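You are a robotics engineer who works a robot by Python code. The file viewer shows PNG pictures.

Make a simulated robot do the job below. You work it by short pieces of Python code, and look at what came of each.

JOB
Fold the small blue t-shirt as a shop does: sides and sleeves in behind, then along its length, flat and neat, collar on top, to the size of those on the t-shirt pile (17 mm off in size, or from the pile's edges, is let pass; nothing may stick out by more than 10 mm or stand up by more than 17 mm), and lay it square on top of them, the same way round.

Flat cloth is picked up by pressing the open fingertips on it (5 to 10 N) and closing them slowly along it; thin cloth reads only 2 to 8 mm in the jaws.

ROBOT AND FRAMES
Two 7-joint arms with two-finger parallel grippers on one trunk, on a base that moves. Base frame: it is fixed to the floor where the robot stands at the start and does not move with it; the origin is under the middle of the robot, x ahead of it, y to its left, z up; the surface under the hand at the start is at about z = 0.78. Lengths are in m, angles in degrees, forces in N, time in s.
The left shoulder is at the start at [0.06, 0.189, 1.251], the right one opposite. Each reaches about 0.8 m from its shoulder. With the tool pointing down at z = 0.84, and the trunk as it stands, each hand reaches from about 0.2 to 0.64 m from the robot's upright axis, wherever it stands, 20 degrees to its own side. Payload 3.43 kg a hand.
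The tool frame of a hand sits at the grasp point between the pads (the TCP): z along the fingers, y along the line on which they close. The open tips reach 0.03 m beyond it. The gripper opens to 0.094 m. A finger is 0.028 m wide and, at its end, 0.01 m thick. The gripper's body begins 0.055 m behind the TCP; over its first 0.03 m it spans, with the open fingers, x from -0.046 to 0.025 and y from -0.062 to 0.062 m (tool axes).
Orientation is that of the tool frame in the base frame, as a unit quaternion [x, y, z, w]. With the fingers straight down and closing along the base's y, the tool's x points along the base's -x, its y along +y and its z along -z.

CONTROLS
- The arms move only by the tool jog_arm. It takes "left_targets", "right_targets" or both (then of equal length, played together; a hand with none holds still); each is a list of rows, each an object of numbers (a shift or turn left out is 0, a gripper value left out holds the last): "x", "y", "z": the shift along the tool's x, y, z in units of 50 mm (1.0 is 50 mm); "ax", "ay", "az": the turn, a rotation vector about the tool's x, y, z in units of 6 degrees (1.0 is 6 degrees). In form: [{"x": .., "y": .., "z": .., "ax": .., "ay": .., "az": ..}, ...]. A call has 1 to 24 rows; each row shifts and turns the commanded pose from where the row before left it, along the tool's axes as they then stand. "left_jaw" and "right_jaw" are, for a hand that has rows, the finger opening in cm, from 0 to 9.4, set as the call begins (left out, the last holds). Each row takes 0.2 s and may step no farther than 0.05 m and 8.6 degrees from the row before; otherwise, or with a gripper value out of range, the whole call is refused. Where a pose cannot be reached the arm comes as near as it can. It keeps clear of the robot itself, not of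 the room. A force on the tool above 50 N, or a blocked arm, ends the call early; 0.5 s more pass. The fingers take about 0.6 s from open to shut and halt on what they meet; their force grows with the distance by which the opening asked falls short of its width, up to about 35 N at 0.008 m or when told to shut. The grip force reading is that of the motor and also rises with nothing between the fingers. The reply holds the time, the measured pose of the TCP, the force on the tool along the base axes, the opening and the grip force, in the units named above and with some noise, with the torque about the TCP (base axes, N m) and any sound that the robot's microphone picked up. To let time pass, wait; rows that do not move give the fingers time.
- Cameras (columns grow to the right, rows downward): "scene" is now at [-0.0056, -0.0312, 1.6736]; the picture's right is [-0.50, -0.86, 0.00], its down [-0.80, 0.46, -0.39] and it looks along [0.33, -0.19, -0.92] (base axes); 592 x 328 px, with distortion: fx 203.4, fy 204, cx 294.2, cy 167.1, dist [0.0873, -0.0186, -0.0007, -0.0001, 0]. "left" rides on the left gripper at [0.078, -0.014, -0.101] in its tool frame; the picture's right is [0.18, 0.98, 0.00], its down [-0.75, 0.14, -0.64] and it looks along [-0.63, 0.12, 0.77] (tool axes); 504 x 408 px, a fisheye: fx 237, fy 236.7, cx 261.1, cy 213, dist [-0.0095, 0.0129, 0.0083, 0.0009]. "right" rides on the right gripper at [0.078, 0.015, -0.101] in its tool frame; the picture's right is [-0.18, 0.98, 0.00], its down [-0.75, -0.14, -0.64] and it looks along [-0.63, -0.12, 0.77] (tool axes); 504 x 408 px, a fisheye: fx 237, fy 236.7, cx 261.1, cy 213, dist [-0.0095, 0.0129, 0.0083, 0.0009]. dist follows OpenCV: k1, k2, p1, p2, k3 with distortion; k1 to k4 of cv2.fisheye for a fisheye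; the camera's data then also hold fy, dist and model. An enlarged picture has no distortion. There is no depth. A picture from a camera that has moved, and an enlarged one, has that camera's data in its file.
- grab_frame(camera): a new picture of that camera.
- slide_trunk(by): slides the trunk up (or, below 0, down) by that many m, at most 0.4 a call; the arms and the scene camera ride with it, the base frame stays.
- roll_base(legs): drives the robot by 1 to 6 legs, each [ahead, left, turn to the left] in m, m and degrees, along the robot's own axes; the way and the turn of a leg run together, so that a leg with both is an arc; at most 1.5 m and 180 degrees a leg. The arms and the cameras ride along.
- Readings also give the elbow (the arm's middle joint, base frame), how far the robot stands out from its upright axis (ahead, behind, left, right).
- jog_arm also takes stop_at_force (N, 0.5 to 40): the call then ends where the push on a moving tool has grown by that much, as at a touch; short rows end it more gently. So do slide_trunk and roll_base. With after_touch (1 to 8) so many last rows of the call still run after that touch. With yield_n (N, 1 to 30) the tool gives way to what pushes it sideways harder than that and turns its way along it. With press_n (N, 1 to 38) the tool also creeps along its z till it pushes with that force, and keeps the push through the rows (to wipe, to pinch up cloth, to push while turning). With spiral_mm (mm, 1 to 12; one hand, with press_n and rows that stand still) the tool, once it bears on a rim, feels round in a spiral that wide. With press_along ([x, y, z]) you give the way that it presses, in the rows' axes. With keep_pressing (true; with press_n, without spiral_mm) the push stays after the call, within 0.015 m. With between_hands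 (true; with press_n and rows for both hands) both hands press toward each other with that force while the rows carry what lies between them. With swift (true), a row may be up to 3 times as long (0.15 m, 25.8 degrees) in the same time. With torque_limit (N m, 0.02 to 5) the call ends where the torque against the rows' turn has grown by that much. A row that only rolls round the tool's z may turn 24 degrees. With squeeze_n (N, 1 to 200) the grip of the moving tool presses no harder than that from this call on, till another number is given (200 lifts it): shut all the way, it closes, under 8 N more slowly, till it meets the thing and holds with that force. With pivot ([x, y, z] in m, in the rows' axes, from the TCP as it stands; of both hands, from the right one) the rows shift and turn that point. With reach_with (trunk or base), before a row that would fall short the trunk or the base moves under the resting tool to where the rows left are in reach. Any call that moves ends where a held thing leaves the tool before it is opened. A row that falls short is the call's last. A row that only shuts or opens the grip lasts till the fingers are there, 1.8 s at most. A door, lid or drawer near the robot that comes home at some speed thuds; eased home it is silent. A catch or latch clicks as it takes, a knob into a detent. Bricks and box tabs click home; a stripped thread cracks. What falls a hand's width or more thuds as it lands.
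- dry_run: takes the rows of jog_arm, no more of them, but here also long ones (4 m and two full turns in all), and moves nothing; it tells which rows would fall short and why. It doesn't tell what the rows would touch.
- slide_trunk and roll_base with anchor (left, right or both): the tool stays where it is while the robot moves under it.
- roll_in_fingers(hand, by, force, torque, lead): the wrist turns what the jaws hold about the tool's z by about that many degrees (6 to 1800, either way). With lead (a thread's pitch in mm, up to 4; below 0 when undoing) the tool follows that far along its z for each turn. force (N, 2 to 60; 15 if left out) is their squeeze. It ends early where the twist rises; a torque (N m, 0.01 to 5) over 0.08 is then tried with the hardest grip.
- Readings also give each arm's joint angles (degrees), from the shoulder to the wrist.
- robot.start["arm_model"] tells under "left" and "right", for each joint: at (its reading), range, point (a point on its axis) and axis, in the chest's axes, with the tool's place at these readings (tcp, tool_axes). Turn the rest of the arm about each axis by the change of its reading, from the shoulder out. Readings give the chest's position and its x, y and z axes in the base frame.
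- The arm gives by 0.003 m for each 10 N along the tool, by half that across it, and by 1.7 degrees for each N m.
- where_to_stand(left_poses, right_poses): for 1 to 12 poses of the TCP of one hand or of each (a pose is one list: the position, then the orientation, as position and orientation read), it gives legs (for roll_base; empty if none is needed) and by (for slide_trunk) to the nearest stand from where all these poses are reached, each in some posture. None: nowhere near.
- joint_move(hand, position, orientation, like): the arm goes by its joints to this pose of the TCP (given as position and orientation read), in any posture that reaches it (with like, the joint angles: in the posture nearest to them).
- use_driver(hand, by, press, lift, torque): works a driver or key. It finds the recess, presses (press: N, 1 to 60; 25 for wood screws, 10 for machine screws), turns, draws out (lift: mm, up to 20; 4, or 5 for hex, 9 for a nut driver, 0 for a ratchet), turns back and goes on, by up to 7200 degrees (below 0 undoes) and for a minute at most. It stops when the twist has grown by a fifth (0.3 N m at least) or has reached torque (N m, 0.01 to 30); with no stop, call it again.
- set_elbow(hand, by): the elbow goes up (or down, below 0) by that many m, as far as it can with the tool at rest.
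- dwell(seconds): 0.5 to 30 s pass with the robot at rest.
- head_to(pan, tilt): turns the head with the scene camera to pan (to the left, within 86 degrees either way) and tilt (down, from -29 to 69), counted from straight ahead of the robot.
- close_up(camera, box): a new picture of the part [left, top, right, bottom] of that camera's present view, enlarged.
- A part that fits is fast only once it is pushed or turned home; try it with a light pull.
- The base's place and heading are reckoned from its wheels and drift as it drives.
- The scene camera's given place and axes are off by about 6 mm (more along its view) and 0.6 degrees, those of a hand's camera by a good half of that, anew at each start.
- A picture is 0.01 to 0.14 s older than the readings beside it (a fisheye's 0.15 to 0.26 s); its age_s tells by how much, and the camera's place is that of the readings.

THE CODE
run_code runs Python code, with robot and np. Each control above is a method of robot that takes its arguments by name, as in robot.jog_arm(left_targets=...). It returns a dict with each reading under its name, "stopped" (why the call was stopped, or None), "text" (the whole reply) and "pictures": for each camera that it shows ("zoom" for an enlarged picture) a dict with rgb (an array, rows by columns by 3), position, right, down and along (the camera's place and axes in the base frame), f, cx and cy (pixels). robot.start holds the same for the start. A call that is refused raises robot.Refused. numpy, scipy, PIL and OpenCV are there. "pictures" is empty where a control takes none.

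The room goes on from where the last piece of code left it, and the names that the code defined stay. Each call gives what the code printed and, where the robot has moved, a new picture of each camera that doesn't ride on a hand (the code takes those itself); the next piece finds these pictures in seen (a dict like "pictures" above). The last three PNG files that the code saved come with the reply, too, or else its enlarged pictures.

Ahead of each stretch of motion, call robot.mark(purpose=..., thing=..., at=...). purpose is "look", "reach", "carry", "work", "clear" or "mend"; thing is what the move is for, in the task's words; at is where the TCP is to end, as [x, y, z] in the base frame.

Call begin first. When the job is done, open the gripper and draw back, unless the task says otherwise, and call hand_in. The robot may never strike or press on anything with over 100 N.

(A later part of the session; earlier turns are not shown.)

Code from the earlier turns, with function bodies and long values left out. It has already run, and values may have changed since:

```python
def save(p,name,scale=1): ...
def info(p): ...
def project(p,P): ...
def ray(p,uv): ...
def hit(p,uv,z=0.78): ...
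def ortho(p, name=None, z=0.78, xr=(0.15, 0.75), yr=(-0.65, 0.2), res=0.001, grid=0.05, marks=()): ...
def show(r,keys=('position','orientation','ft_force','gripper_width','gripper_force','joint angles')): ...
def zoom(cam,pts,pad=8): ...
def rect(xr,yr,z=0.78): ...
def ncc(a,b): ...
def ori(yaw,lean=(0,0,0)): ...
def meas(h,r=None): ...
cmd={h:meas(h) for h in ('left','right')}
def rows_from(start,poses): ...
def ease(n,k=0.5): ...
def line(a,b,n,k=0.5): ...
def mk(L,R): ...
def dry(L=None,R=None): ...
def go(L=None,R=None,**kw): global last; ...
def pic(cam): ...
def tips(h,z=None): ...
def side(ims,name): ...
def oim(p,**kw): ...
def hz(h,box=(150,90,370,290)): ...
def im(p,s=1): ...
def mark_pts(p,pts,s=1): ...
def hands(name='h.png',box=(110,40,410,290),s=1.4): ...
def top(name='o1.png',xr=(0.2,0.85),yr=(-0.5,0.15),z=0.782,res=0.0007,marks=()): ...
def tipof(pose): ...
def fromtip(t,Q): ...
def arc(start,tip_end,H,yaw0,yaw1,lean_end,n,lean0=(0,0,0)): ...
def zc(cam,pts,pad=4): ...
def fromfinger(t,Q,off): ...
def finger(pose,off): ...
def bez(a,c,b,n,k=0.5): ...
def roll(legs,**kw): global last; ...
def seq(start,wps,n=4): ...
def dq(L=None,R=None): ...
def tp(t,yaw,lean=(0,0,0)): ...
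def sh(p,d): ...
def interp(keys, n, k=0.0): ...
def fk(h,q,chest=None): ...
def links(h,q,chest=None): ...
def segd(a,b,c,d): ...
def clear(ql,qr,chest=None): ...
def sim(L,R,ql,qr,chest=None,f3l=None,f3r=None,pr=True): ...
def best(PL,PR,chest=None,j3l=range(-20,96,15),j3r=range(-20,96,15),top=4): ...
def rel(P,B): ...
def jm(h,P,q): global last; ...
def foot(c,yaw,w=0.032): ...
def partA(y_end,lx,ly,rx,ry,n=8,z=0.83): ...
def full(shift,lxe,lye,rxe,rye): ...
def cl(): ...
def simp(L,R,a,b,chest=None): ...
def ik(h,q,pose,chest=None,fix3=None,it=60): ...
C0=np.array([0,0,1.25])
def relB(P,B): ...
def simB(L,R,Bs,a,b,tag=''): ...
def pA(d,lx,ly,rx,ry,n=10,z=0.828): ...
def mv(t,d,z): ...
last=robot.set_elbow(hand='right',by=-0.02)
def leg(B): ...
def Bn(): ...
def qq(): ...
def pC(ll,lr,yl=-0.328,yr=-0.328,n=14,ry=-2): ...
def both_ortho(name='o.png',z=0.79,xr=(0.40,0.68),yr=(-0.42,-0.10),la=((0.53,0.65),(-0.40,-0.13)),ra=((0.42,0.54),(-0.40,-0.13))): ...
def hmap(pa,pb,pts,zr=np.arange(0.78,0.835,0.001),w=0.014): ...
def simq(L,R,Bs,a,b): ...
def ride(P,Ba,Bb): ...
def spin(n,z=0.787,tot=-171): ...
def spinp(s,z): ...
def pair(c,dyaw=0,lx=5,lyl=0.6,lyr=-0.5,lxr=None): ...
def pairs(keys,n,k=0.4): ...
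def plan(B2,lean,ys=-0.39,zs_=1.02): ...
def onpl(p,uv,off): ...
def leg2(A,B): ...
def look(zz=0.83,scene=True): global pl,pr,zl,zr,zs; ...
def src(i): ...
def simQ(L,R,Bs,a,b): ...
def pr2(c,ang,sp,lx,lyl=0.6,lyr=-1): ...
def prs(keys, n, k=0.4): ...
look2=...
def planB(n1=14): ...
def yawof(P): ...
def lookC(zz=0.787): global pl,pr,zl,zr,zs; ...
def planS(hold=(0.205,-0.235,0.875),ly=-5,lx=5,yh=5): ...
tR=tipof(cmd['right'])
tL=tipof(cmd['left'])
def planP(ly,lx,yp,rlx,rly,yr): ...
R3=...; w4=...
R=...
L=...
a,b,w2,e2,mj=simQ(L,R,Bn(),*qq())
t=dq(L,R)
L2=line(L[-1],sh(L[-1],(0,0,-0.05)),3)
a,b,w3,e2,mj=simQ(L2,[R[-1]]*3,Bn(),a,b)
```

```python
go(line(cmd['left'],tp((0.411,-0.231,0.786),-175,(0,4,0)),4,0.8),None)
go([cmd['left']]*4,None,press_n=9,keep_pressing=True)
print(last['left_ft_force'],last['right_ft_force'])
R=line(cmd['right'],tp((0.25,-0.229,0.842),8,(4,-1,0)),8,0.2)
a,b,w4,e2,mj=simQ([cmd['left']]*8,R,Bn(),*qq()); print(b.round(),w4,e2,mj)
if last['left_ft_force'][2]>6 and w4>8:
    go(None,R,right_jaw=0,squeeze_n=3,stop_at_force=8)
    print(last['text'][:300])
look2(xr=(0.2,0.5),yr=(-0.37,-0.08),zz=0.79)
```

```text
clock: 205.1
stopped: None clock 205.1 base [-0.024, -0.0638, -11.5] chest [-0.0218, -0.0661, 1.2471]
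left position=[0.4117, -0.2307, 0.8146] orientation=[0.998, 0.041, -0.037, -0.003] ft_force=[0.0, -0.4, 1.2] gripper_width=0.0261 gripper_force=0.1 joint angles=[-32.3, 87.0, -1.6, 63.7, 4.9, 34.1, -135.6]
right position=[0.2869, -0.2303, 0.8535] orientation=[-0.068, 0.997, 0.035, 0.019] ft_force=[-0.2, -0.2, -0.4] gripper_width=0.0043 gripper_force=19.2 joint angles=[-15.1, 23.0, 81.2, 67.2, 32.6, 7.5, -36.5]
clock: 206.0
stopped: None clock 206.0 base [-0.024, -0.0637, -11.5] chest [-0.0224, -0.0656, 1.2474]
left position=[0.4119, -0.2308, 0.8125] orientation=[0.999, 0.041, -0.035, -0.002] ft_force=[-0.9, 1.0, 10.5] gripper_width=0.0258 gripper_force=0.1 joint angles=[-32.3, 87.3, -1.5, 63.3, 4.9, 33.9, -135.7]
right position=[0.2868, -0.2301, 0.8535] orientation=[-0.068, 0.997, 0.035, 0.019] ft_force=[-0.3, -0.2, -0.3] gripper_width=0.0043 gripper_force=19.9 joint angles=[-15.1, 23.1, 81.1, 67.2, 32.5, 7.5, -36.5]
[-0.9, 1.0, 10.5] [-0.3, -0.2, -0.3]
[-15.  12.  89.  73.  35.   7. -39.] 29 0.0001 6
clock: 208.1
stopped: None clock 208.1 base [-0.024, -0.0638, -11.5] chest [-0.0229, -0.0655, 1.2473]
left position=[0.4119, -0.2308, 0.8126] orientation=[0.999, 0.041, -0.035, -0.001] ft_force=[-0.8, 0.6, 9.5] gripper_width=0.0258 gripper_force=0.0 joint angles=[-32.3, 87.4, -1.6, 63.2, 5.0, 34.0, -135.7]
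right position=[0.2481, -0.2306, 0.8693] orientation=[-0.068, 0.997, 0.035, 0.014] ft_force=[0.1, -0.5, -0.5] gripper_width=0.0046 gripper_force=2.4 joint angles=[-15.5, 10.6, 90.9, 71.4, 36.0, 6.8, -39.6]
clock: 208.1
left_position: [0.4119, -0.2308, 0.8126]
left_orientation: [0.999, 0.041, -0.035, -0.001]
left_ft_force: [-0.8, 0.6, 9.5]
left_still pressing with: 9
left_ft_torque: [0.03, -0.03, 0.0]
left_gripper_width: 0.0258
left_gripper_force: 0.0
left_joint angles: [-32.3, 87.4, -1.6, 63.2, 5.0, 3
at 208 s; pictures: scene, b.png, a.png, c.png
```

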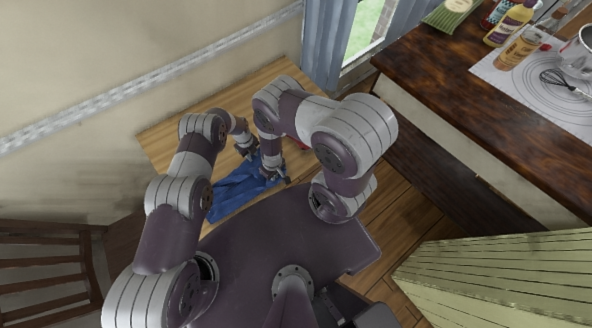

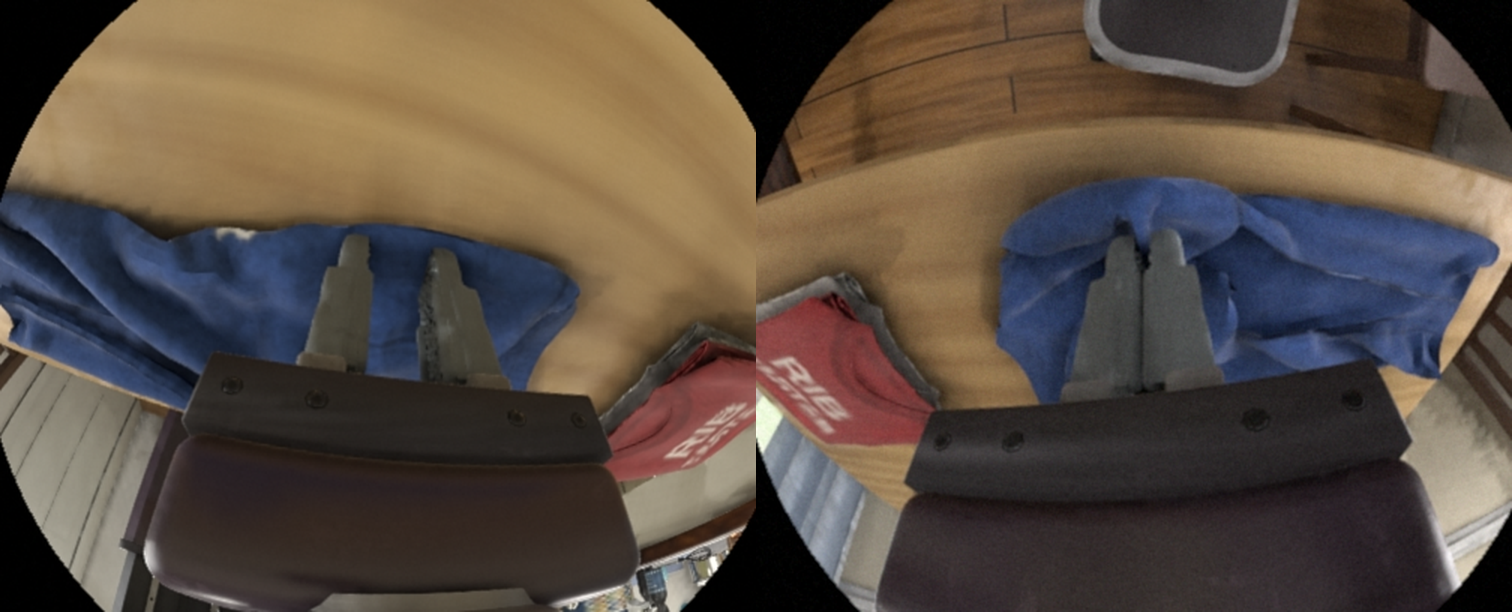

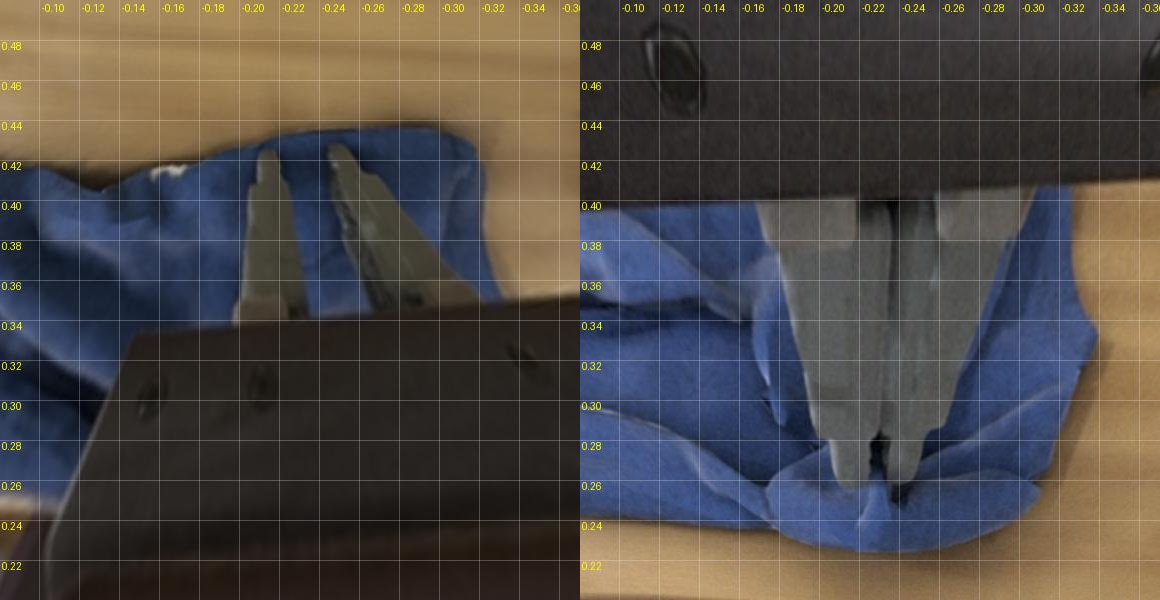

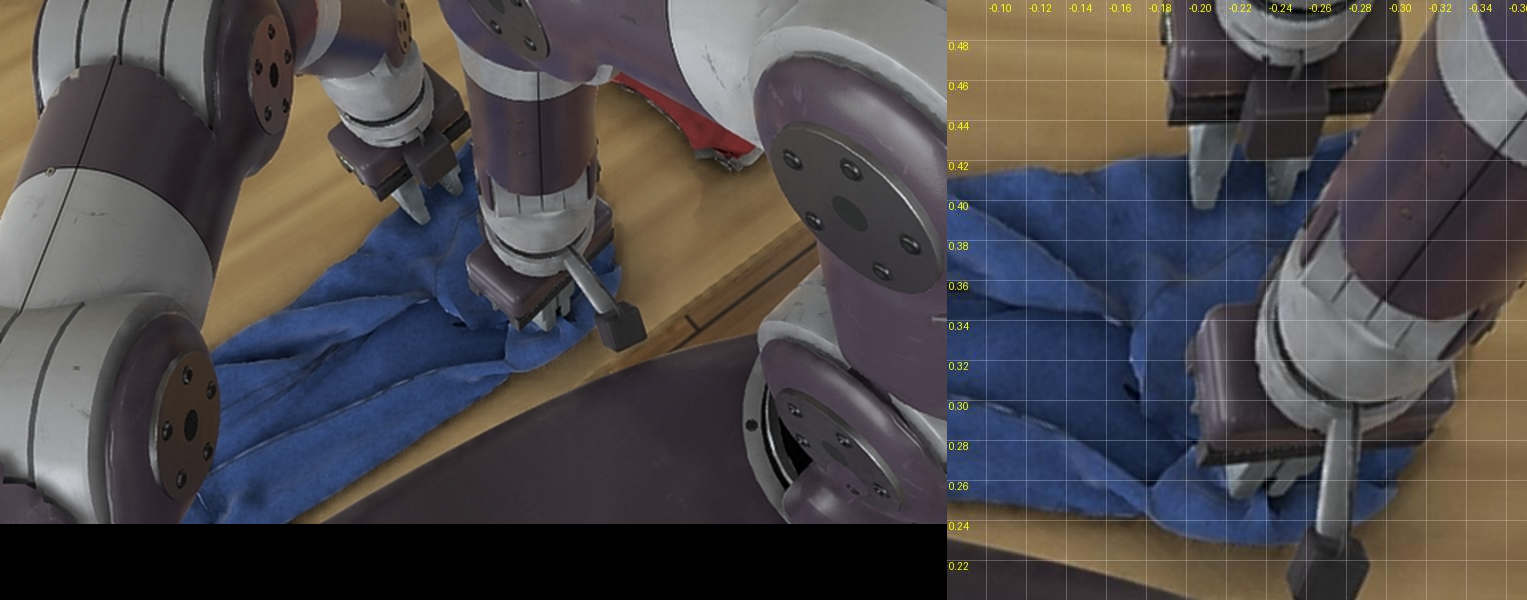

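```python
for h in cmd: cmd[h]=meas(h)
tL=tipof(cmd['left'])
L=interp([[0,*tL,-175,0,4],[0.25,tL[0]+0.002,tL[1]+0.004,0.835,-175,0,3],[0.6,0.44,-0.09,0.865,-176,0.5,1],[1,0.452,0.04,0.855,-177,1,0]],13,0.4)
R=[cmd['right']]*13
a,b,w2,e2,mj=simQ(L,R,Bn(),*qq()); print(a.round(),b.round(),w2,e2,mj); t=dq(L,R); print(t)
if 'every row' in t and w2>8:
    robot.mark(purpose='mend',thing='top sleeve of the blue t-shirt, laying it open',at=[0.172,-0.23,0.85])
    go(L,R,right_jaw=0,squeeze_n=20,left_jaw=2.2)
    side([im(hz('right',(150,80,400,300)),1.4)],'a.png')
    x,y,hd=last['robot x, y, heading']
    roll([leg([x-0.075,y,hd])])
    lookC()
```

```text
[   1.   61.    9.   99.   -5.   12. -161.] [-15.  11.  91.  71.  36.   7. -40.] 41 0.0 4
every row is in reach
clock: 211.7
stopped: None clock 211.7 base [-0.024, -0.0638, -11.5] chest [-0.0215, -0.0648, 1.2472]
left position=[0.4516, 0.0402, 0.8826] orientation=[1.0, 0.028, -0.003, -0.01] ft_force=[0.0, -0.3, -0.2] gripper_width=0.0209 gripper_force=0.0 joint angles=[0.8, 59.2, 12.0, 97.4, -4.9, 11.8, -161.3]
right position=[0.2488, -0.2308, 0.8696] orientation=[-0.069, 0.997, 0.035, 0.012] ft_force=[-0.6, -0.2, -0.1] gripper_width=0.0038 gripper_force=17.7 joint angles=[-15.3, 10.4, 90.8, 71.7, 35.9, 6.9, -39.7]
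clock: 213.3
stopped: None clock 213.3 base [-0.097, -0.0625, -11.7] chest [-0.0984, -0.0644, 1.2473]
left position=[0.375, 0.0403, 0.8819] orientation=[1.0, 0.028, -0.003, -0.01] ft_force=[0.6, -0.5, -0.3] gripper_width=0.0209 gripper_force=0.1 joint angles=[0.7, 59.4, 12.0, 97.2, -4.9, 11.9, -161.2]
right position=[0.1724, -0.2302, 0.8694] orientation=[-0.068, 0.997, 0.036, 0.012] ft_force=[-0.4, -0.1, -0.7] gripper_width=0.0038 gripper_force=17.8 joint angles=[-15.3, 10.6, 90.6, 71.6, 35.8, 7.0, -39.7]
at 213 s; pictures: scene, a.png, b.png, c.png
```

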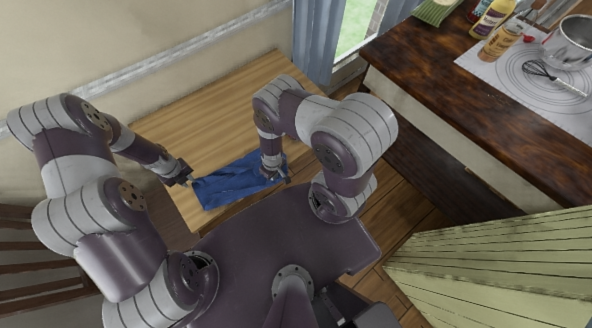

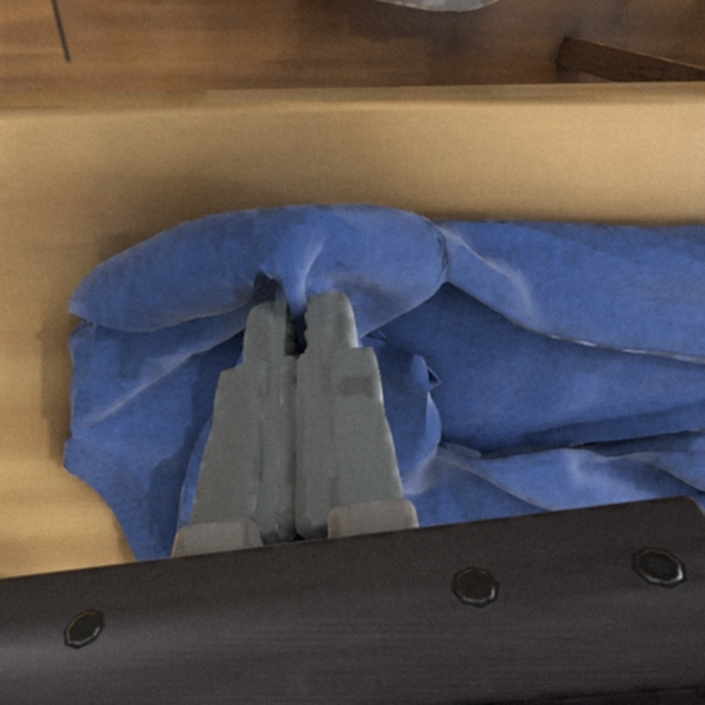

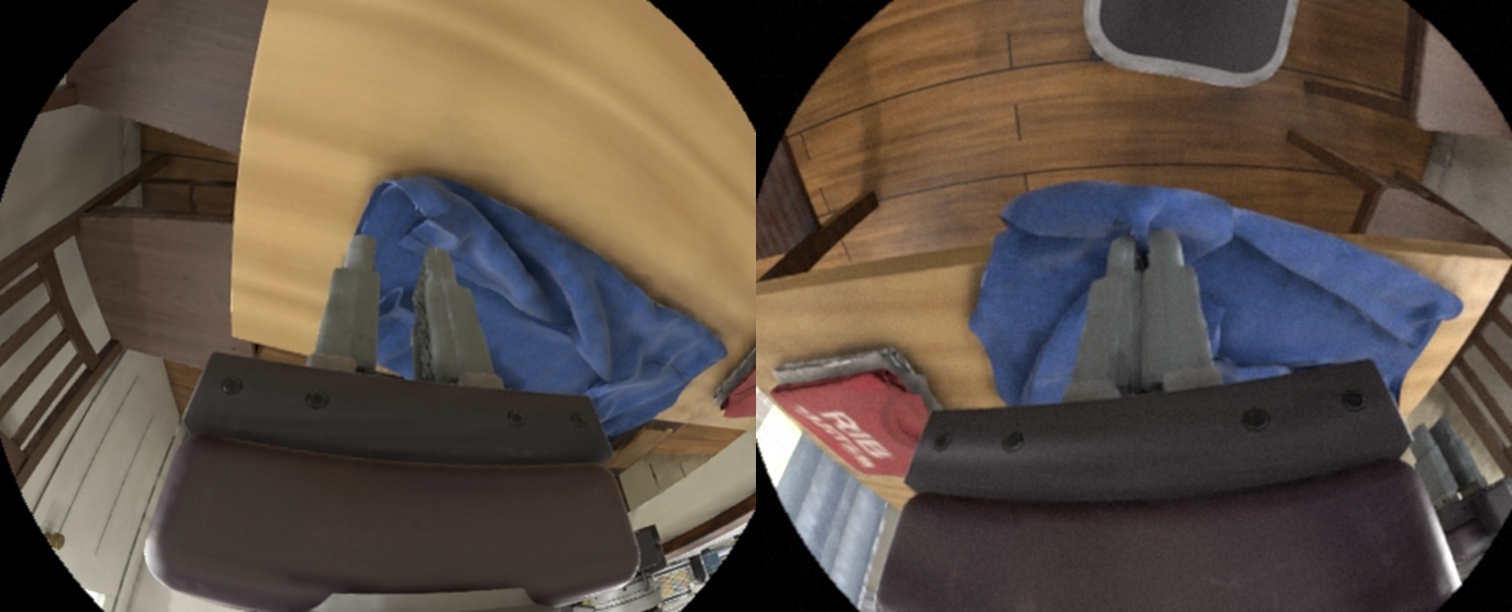

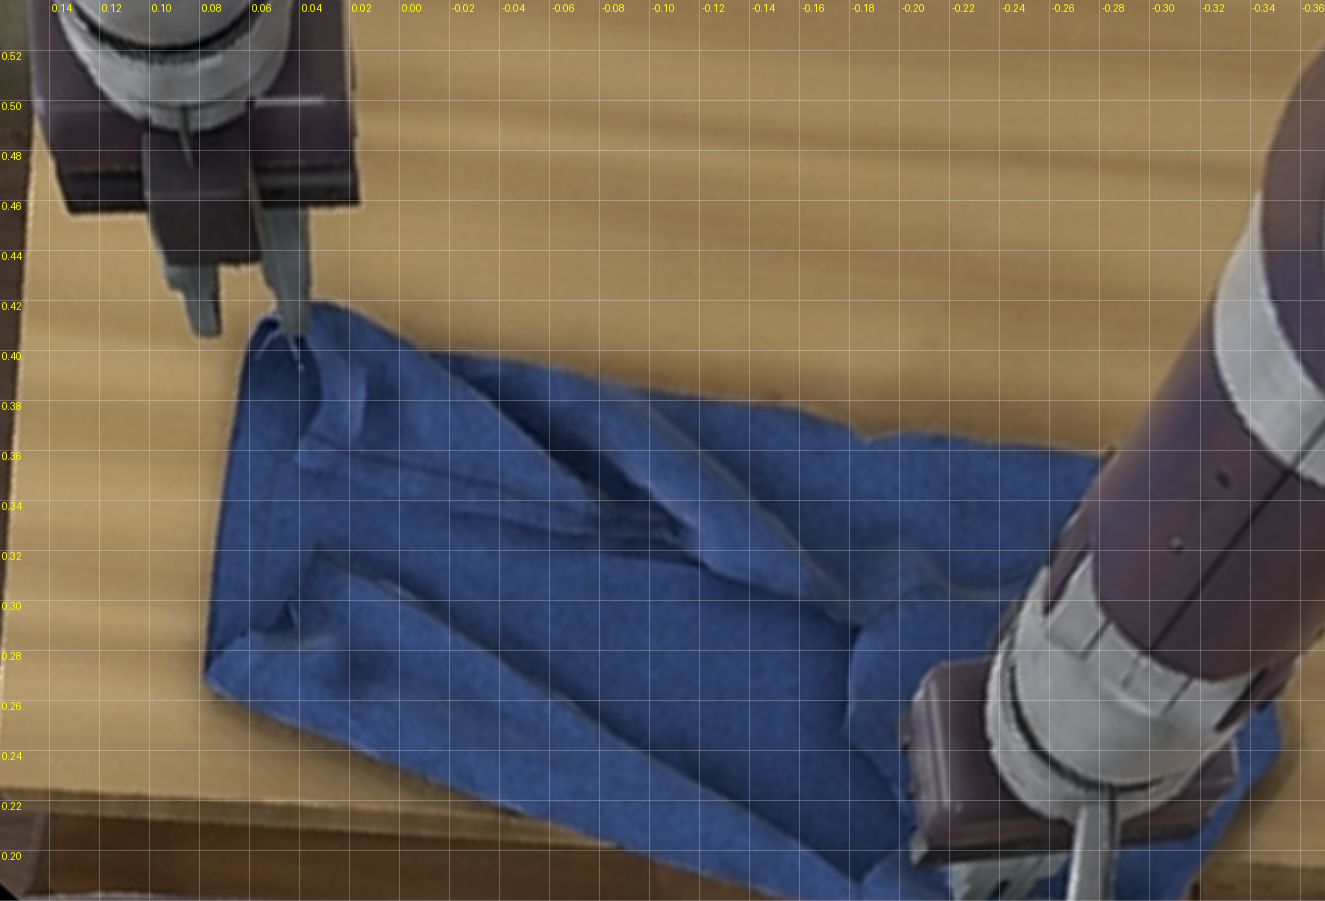

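```python
zs=zc('scene',rect((0.12,0.40),(-0.36,-0.12),0.80),pad=2); im(zs,2).save('c.png')
zl=zc('left',[(0.17,-0.23,0.87),(0.36,-0.32,0.78),(0.36,-0.15,0.78),(0.17,-0.15,0.78),(0.17,-0.32,0.78)],pad=4); im(zl,2).save('a.png')
side([im(hz('right',(130,100,400,290)),2)],'b.png')
```

```text
at 213 s; pictures: c.png, a.png, b.png
```

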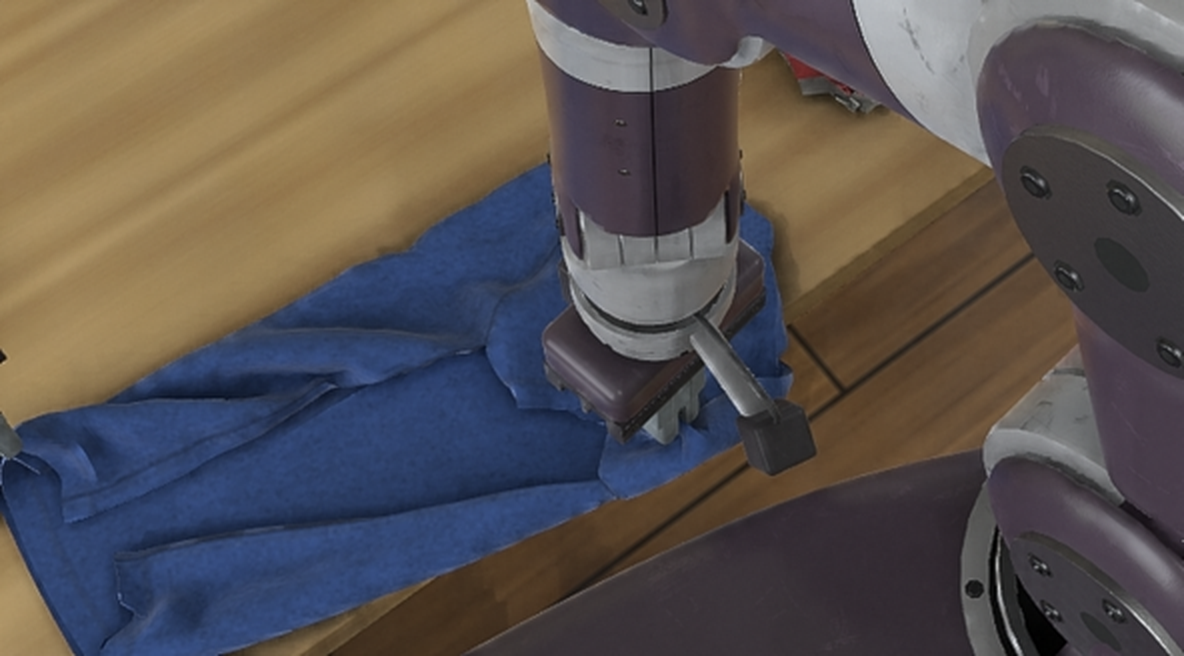

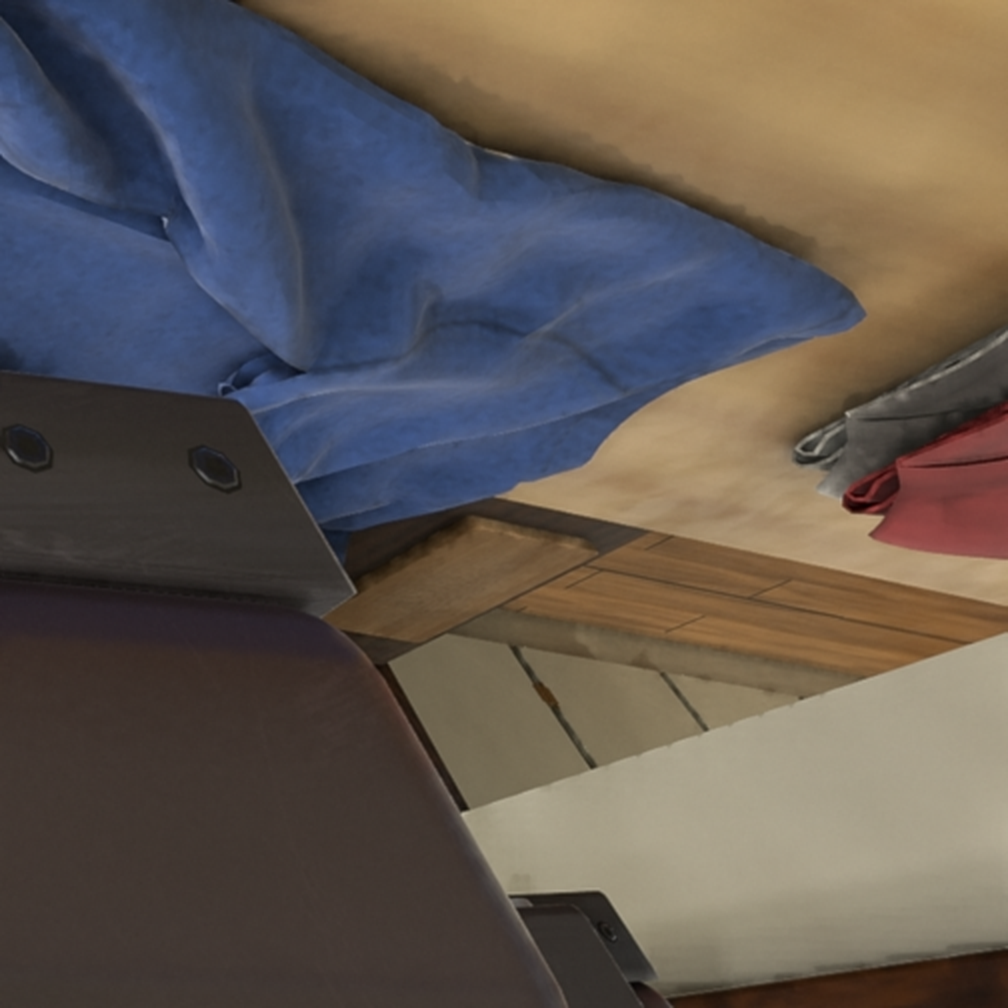

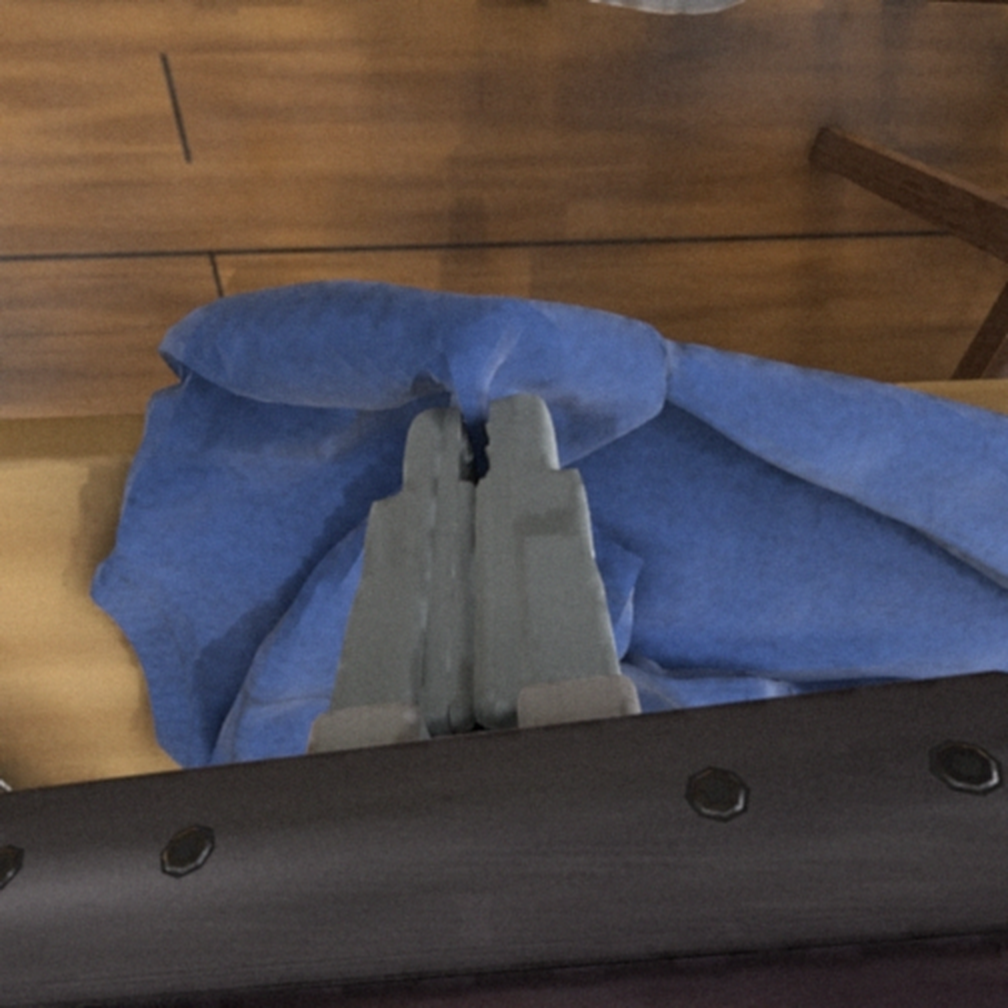

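```python
tL=tipof(cmd['left'])
L=interp([[0,*tL,-177,1,0],[0.5,0.36,-0.12,0.86,-180,0.5,2],[0.8,0.338,-0.238,0.838,-182,0,3],[1,0.335,-0.248,0.80,-182,0,3]],13,0.5)
R=[cmd['right']]*13
a,b,w2,e2,mj=simQ(L,R,Bn(),*qq()); print(a.round(),b.round(),w2,e2,mj)
L2=line(sh(L[-1],(0,0,-0.015)),tp((0.42,-0.232,0.785),-172,(0,-3,0)),8)
a,b,w3,e3,mj=simQ(L2,R[:8],Bn(),a,b); print(a.round(),b.round(),w3,e3,mj); t=dq(L+L2,R+R[:8]); print(t)
if 'every row' in t and min(w2,w3)>8:
    robot.mark(purpose='mend',thing='blue t-shirt, sliding it back onto the table and parting its sleeves',at=[0.42,-0.232,0.813])
    go(L,R,left_jaw=2.6,right_jaw=0,squeeze_n=4)
    look2(xr=(0.1,0.42),yr=(-0.39,-0.08),zz=0.79,ml=foot((0.335,-0.248),-182,0.026))
```

```text
[ -34.   86.   -1.   61.    4.   36. -139.] [-15.  12.  90.  71.  36.   7. -40.] 33 0.0 4
[ -28.   99.   -7.   41.   -3.   44. -130.] [-15.  12.  90.  71.  36.   7. -40.] 37 0.0 4
every row is in reach
clock: 216.6
stopped: None clock 216.6 base [-0.0968, -0.0625, -11.7] chest [-0.0981, -0.0653, 1.2472]
left position=[0.3363, -0.2485, 0.8302] orientation=[1.0, -0.016, -0.025, 0.0] ft_force=[0.0, -0.3, 0.6] gripper_width=0.0258 gripper_force=0.1 joint angles=[-34.1, 84.0, 1.8, 60.2, 3.5, 35.9, -139.1]
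right position=[0.1721, -0.2311, 0.8695] orientation=[-0.068, 0.997, 0.036, 0.012] ft_force=[-0.3, -0.3, -0.2] gripper_width=0.0043 gripper_force=5.2 joint angles=[-15.3, 10.6, 90.4, 71.9, 35.7, 7.0, -39.6]
at 217 s; pictures: scene, b.png, a.png, c.png
```

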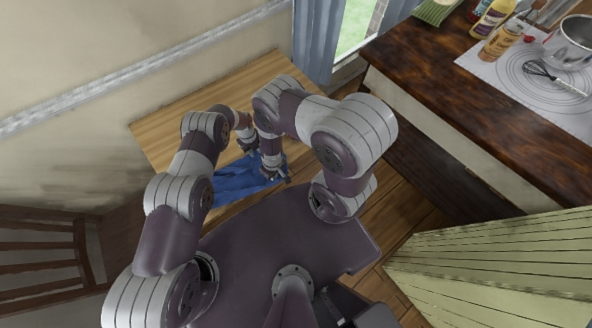

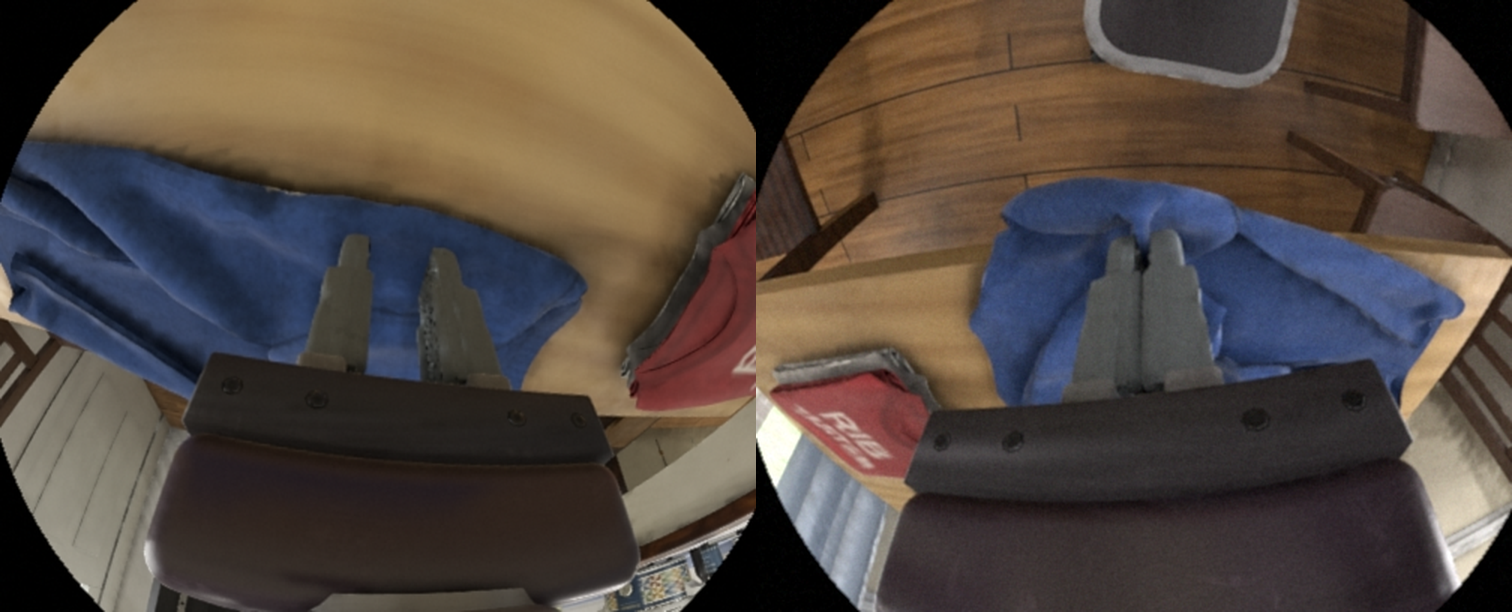

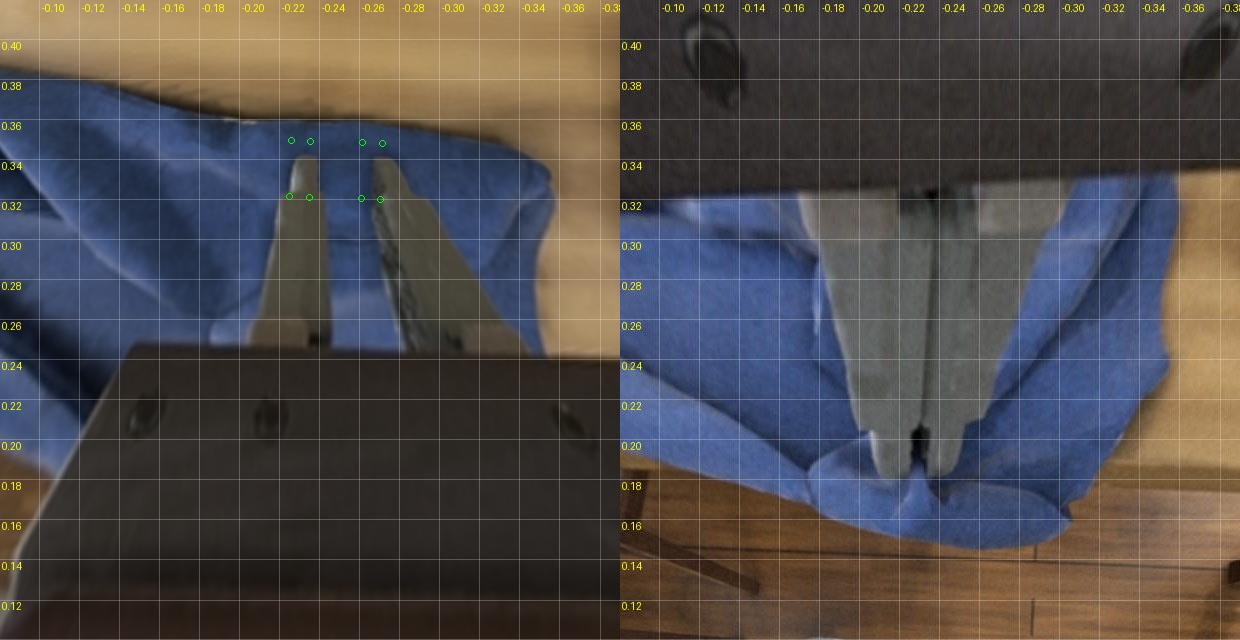

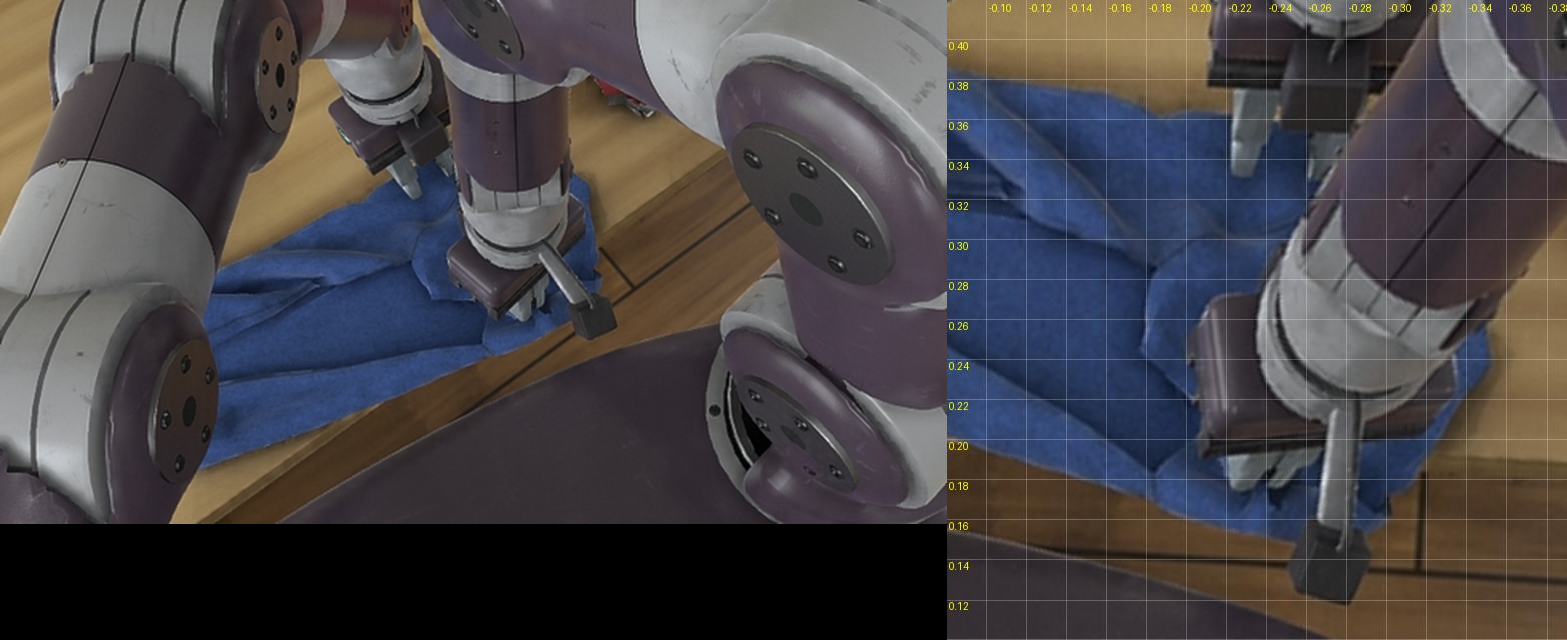

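```python
g=tp((0.336,-0.248,0.786),-182,(0,1,0))
go(line(cmd['left'],g,2,0.5),None)
e=tp((0.408,-0.233,0.786),-173,(0,-1,0))
go([g]*3+line(g,e,12,0.4),None,press_n=8)
look2(xr=(0.1,0.46),yr=(-0.39,-0.08),zz=0.79)
```

```text
clock: 217.5
stopped: None clock 217.5 base [-0.0968, -0.0625, -11.7] chest [-0.0982, -0.0653, 1.2472]
left position=[0.3366, -0.2488, 0.8166] orientation=[1.0, -0.016, -0.01, 0.001] ft_force=[0.1, -0.2, 0.1] gripper_width=0.0258 gripper_force=0.0 joint angles=[-34.6, 85.6, 2.3, 59.3, 1.4, 33.5, -136.9]
right position=[0.1721, -0.2311, 0.8695] orientation=[-0.068, 0.997, 0.036, 0.012] ft_force=[-0.4, -0.1, -0.1] gripper_width=0.0043 gripper_force=5.4 joint angles=[-15.3, 10.6, 90.4, 71.9, 35.7, 7.0, -39.6]
clock: 221.1
stopped: None clock 221.1 base [-0.0968, -0.0625, -11.7] chest [-0.0991, -0.0651, 1.2473]
left position=[0.4069, -0.2341, 0.8128] orientation=[0.998, 0.06, 0.008, 0.001] ft_force=[-3.2, -0.5, 7.7] gripper_width=0.0258 gripper_force=0.1 joint angles=[-28.5, 97.6, -4.5, 41.4, -0.7, 44.7, -132.6]
right position=[0.1717, -0.231, 0.8696] orientation=[-0.068, 0.997, 0.036, 0.012] ft_force=[1.0, 0.0, -0.4] gripper_width=0.0041 gripper_force=4.7 joint angles=[-15.3, 10.7, 90.4, 71.8, 35.7, 7.0, -39.6]
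at 221 s; pictures: scene, b.png, a.png, c.png
```

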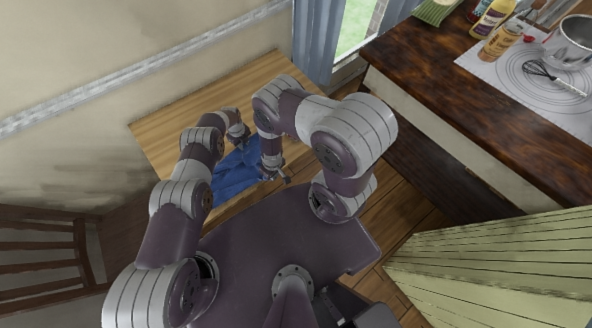

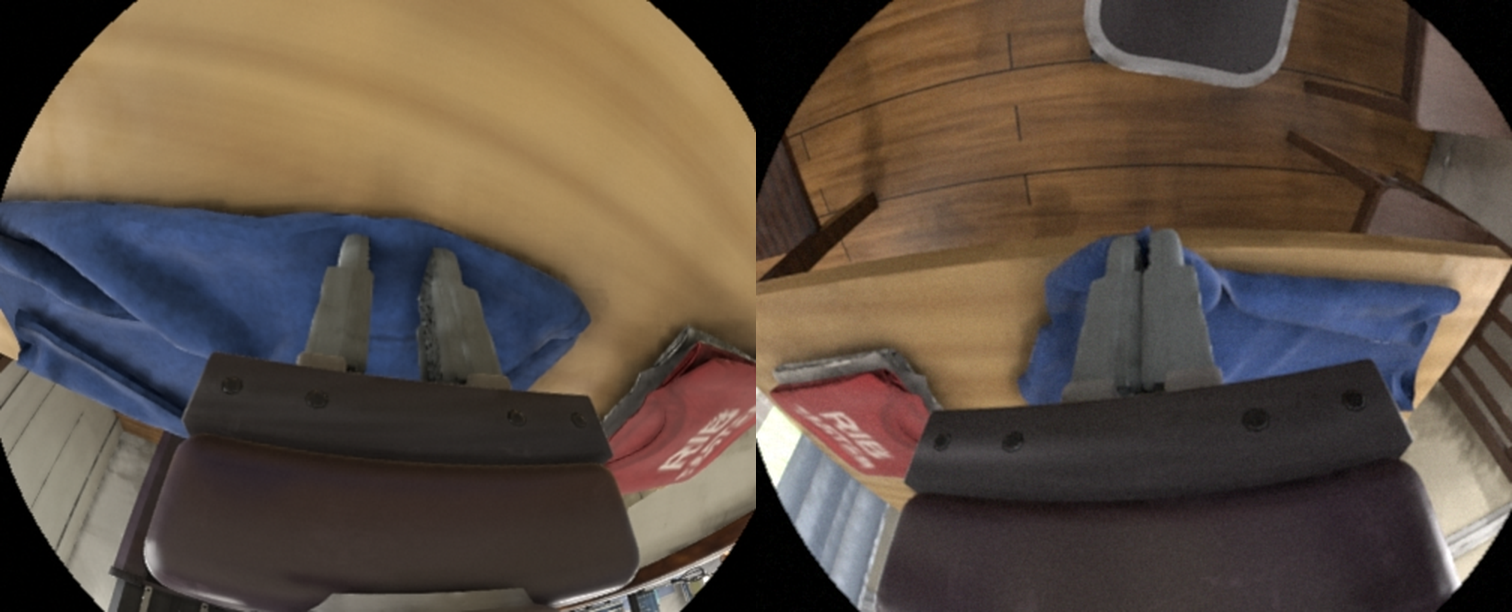

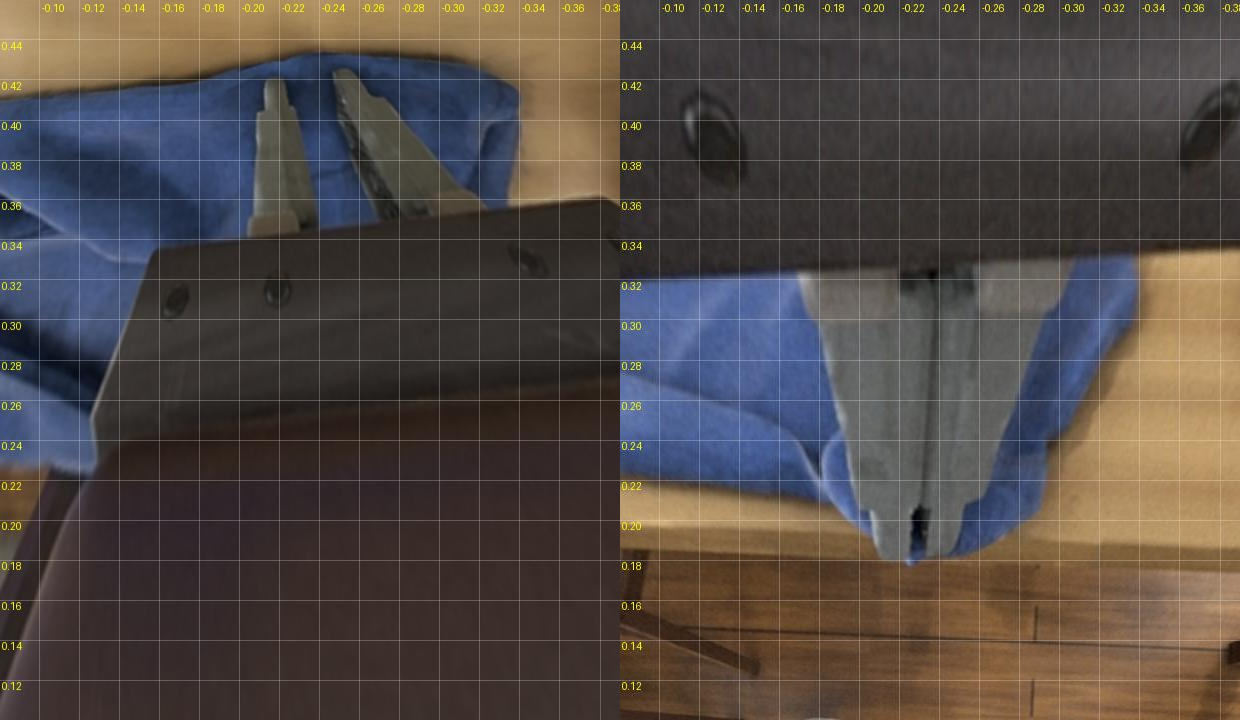

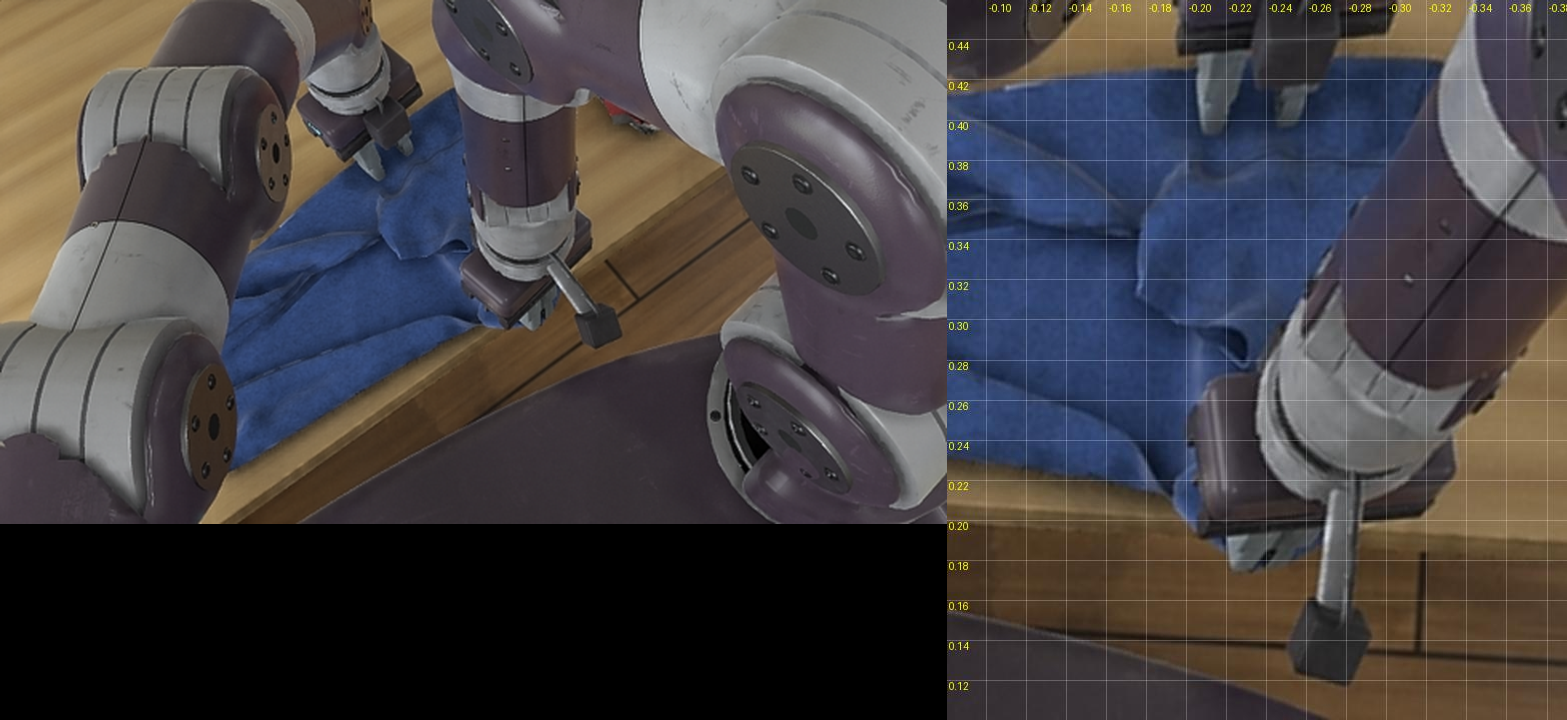

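```python
for h in cmd: cmd[h]=meas(h)
tL=tipof(cmd['left']); tR=tipof(cmd['right'])
Lall=interp([[0,*tL,-173,0,-1],[0.08,tL[0]-0.004,tL[1],0.789,-173,0,-1],[0.27,tL[0]-0.003,tL[1]+0.01,0.84,-174,0,-1],[0.6,0.39,-0.10,0.865,-178,0.5,0],[1,0.37,0.03,0.85,-183,1,0]],18,0.3)
R1=[cmd['right']]*2+line(cmd['right'],tp((0.172,-0.23,0.803),8,(4,-1,0)),4,0.5)
R2=interp([[0,0.172,-0.23,0.803,8,4,-1],[0.2,0.171,-0.23,0.806,8,4,-1],[0.5,0.19,-0.232,0.855,8,3,-1],[1,0.30,-0.24,0.855,0,0,0]],12,0.3)
a,b,w2,e2,mj=simQ(Lall,R1+R2,Bn(),*qq()); print(a.round(),b.round(),w2,e2,mj); t=dq(Lall,R1+R2); print(t)
if 'every row' in t and w2>8:
    robot.mark(purpose='mend',thing='far sleeve and hem corner of the blue t-shirt',at=[0.30,-0.24,0.815])
    go(Lall[:6],R1); go(Lall[6:],R2,left_jaw=2.0,right_jaw=2.0,squeeze_n=200)
    lookC()
    zl=zc('left',rect((0.22,0.45),(-0.08,0.12))); zr=zc('right',rect((0.18,0.44),(-0.35,-0.12)))
    side([oim(zl,z=0.787,xr=(0.18,0.46),yr=(-0.12,0.12),res=0.0004,grid=0.02),oim(zr,z=0.787,xr=(0.18,0.46),yr=(-0.36,-0.12),res=0.0004,grid=0.02)],'a.png')
```

```text
[  -1.   58.   15.   95.   -5.   11. -165.] [-15.  50.  30.  87.   0.  14.   3.] 61 0.0001 0
every row is in reach
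clock: 222.8
stopped: None clock 222.8 base [-0.0968, -0.0625, -11.7] chest [-0.0976, -0.0654, 1.248]
left position=[0.4039, -0.2173, 0.872] orientation=[0.999, 0.052, 0.007, 0.0] ft_force=[0.3, -0.4, 0.5] gripper_width=0.0258 gripper_force=0.0 joint angles=[-27.4, 80.4, 0.7, 59.4, -0.9, 38.7, -134.4]
right position=[0.1719, -0.2318, 0.8324] orientation=[-0.068, 0.997, 0.036, 0.011] ft_force=[-0.1, -0.4, -0.2] gripper_width=0.0041 gripper_force=4.8 joint angles=[-15.1, 19.7, 93.3, 61.6, 44.7, 5.7, -48.8]
clock: 225.7
stopped: None clock 225.7 base [-0.0968, -0.0625, -11.7] chest [-0.0969, -0.0641, 1.248]
left position=[0.3695, 0.0309, 0.8769] orientation=[1.0, -0.025, -0.001, -0.01] ft_force=[-0.3, -0.5, -0.2] gripper_width=0.02 gripper_force=0.2 joint angles=[-1.0, 57.0, 17.9, 94.5, -6.5, 10.8, -164.0]
right position=[0.3004, -0.2392, 0.8851] orientation=[-0.003, 1.0, -0.001, -0.002] ft_force=[-0.1, -0.2, -0.2] gripper_width=0.0203 gripper_force=0.1 joint angles=[-14.9, 60.5, 8.0, 101.9, -0.9, 9.7, 4.0]
at 226 s; pictures: scene, b.png, c.png, a.png
```

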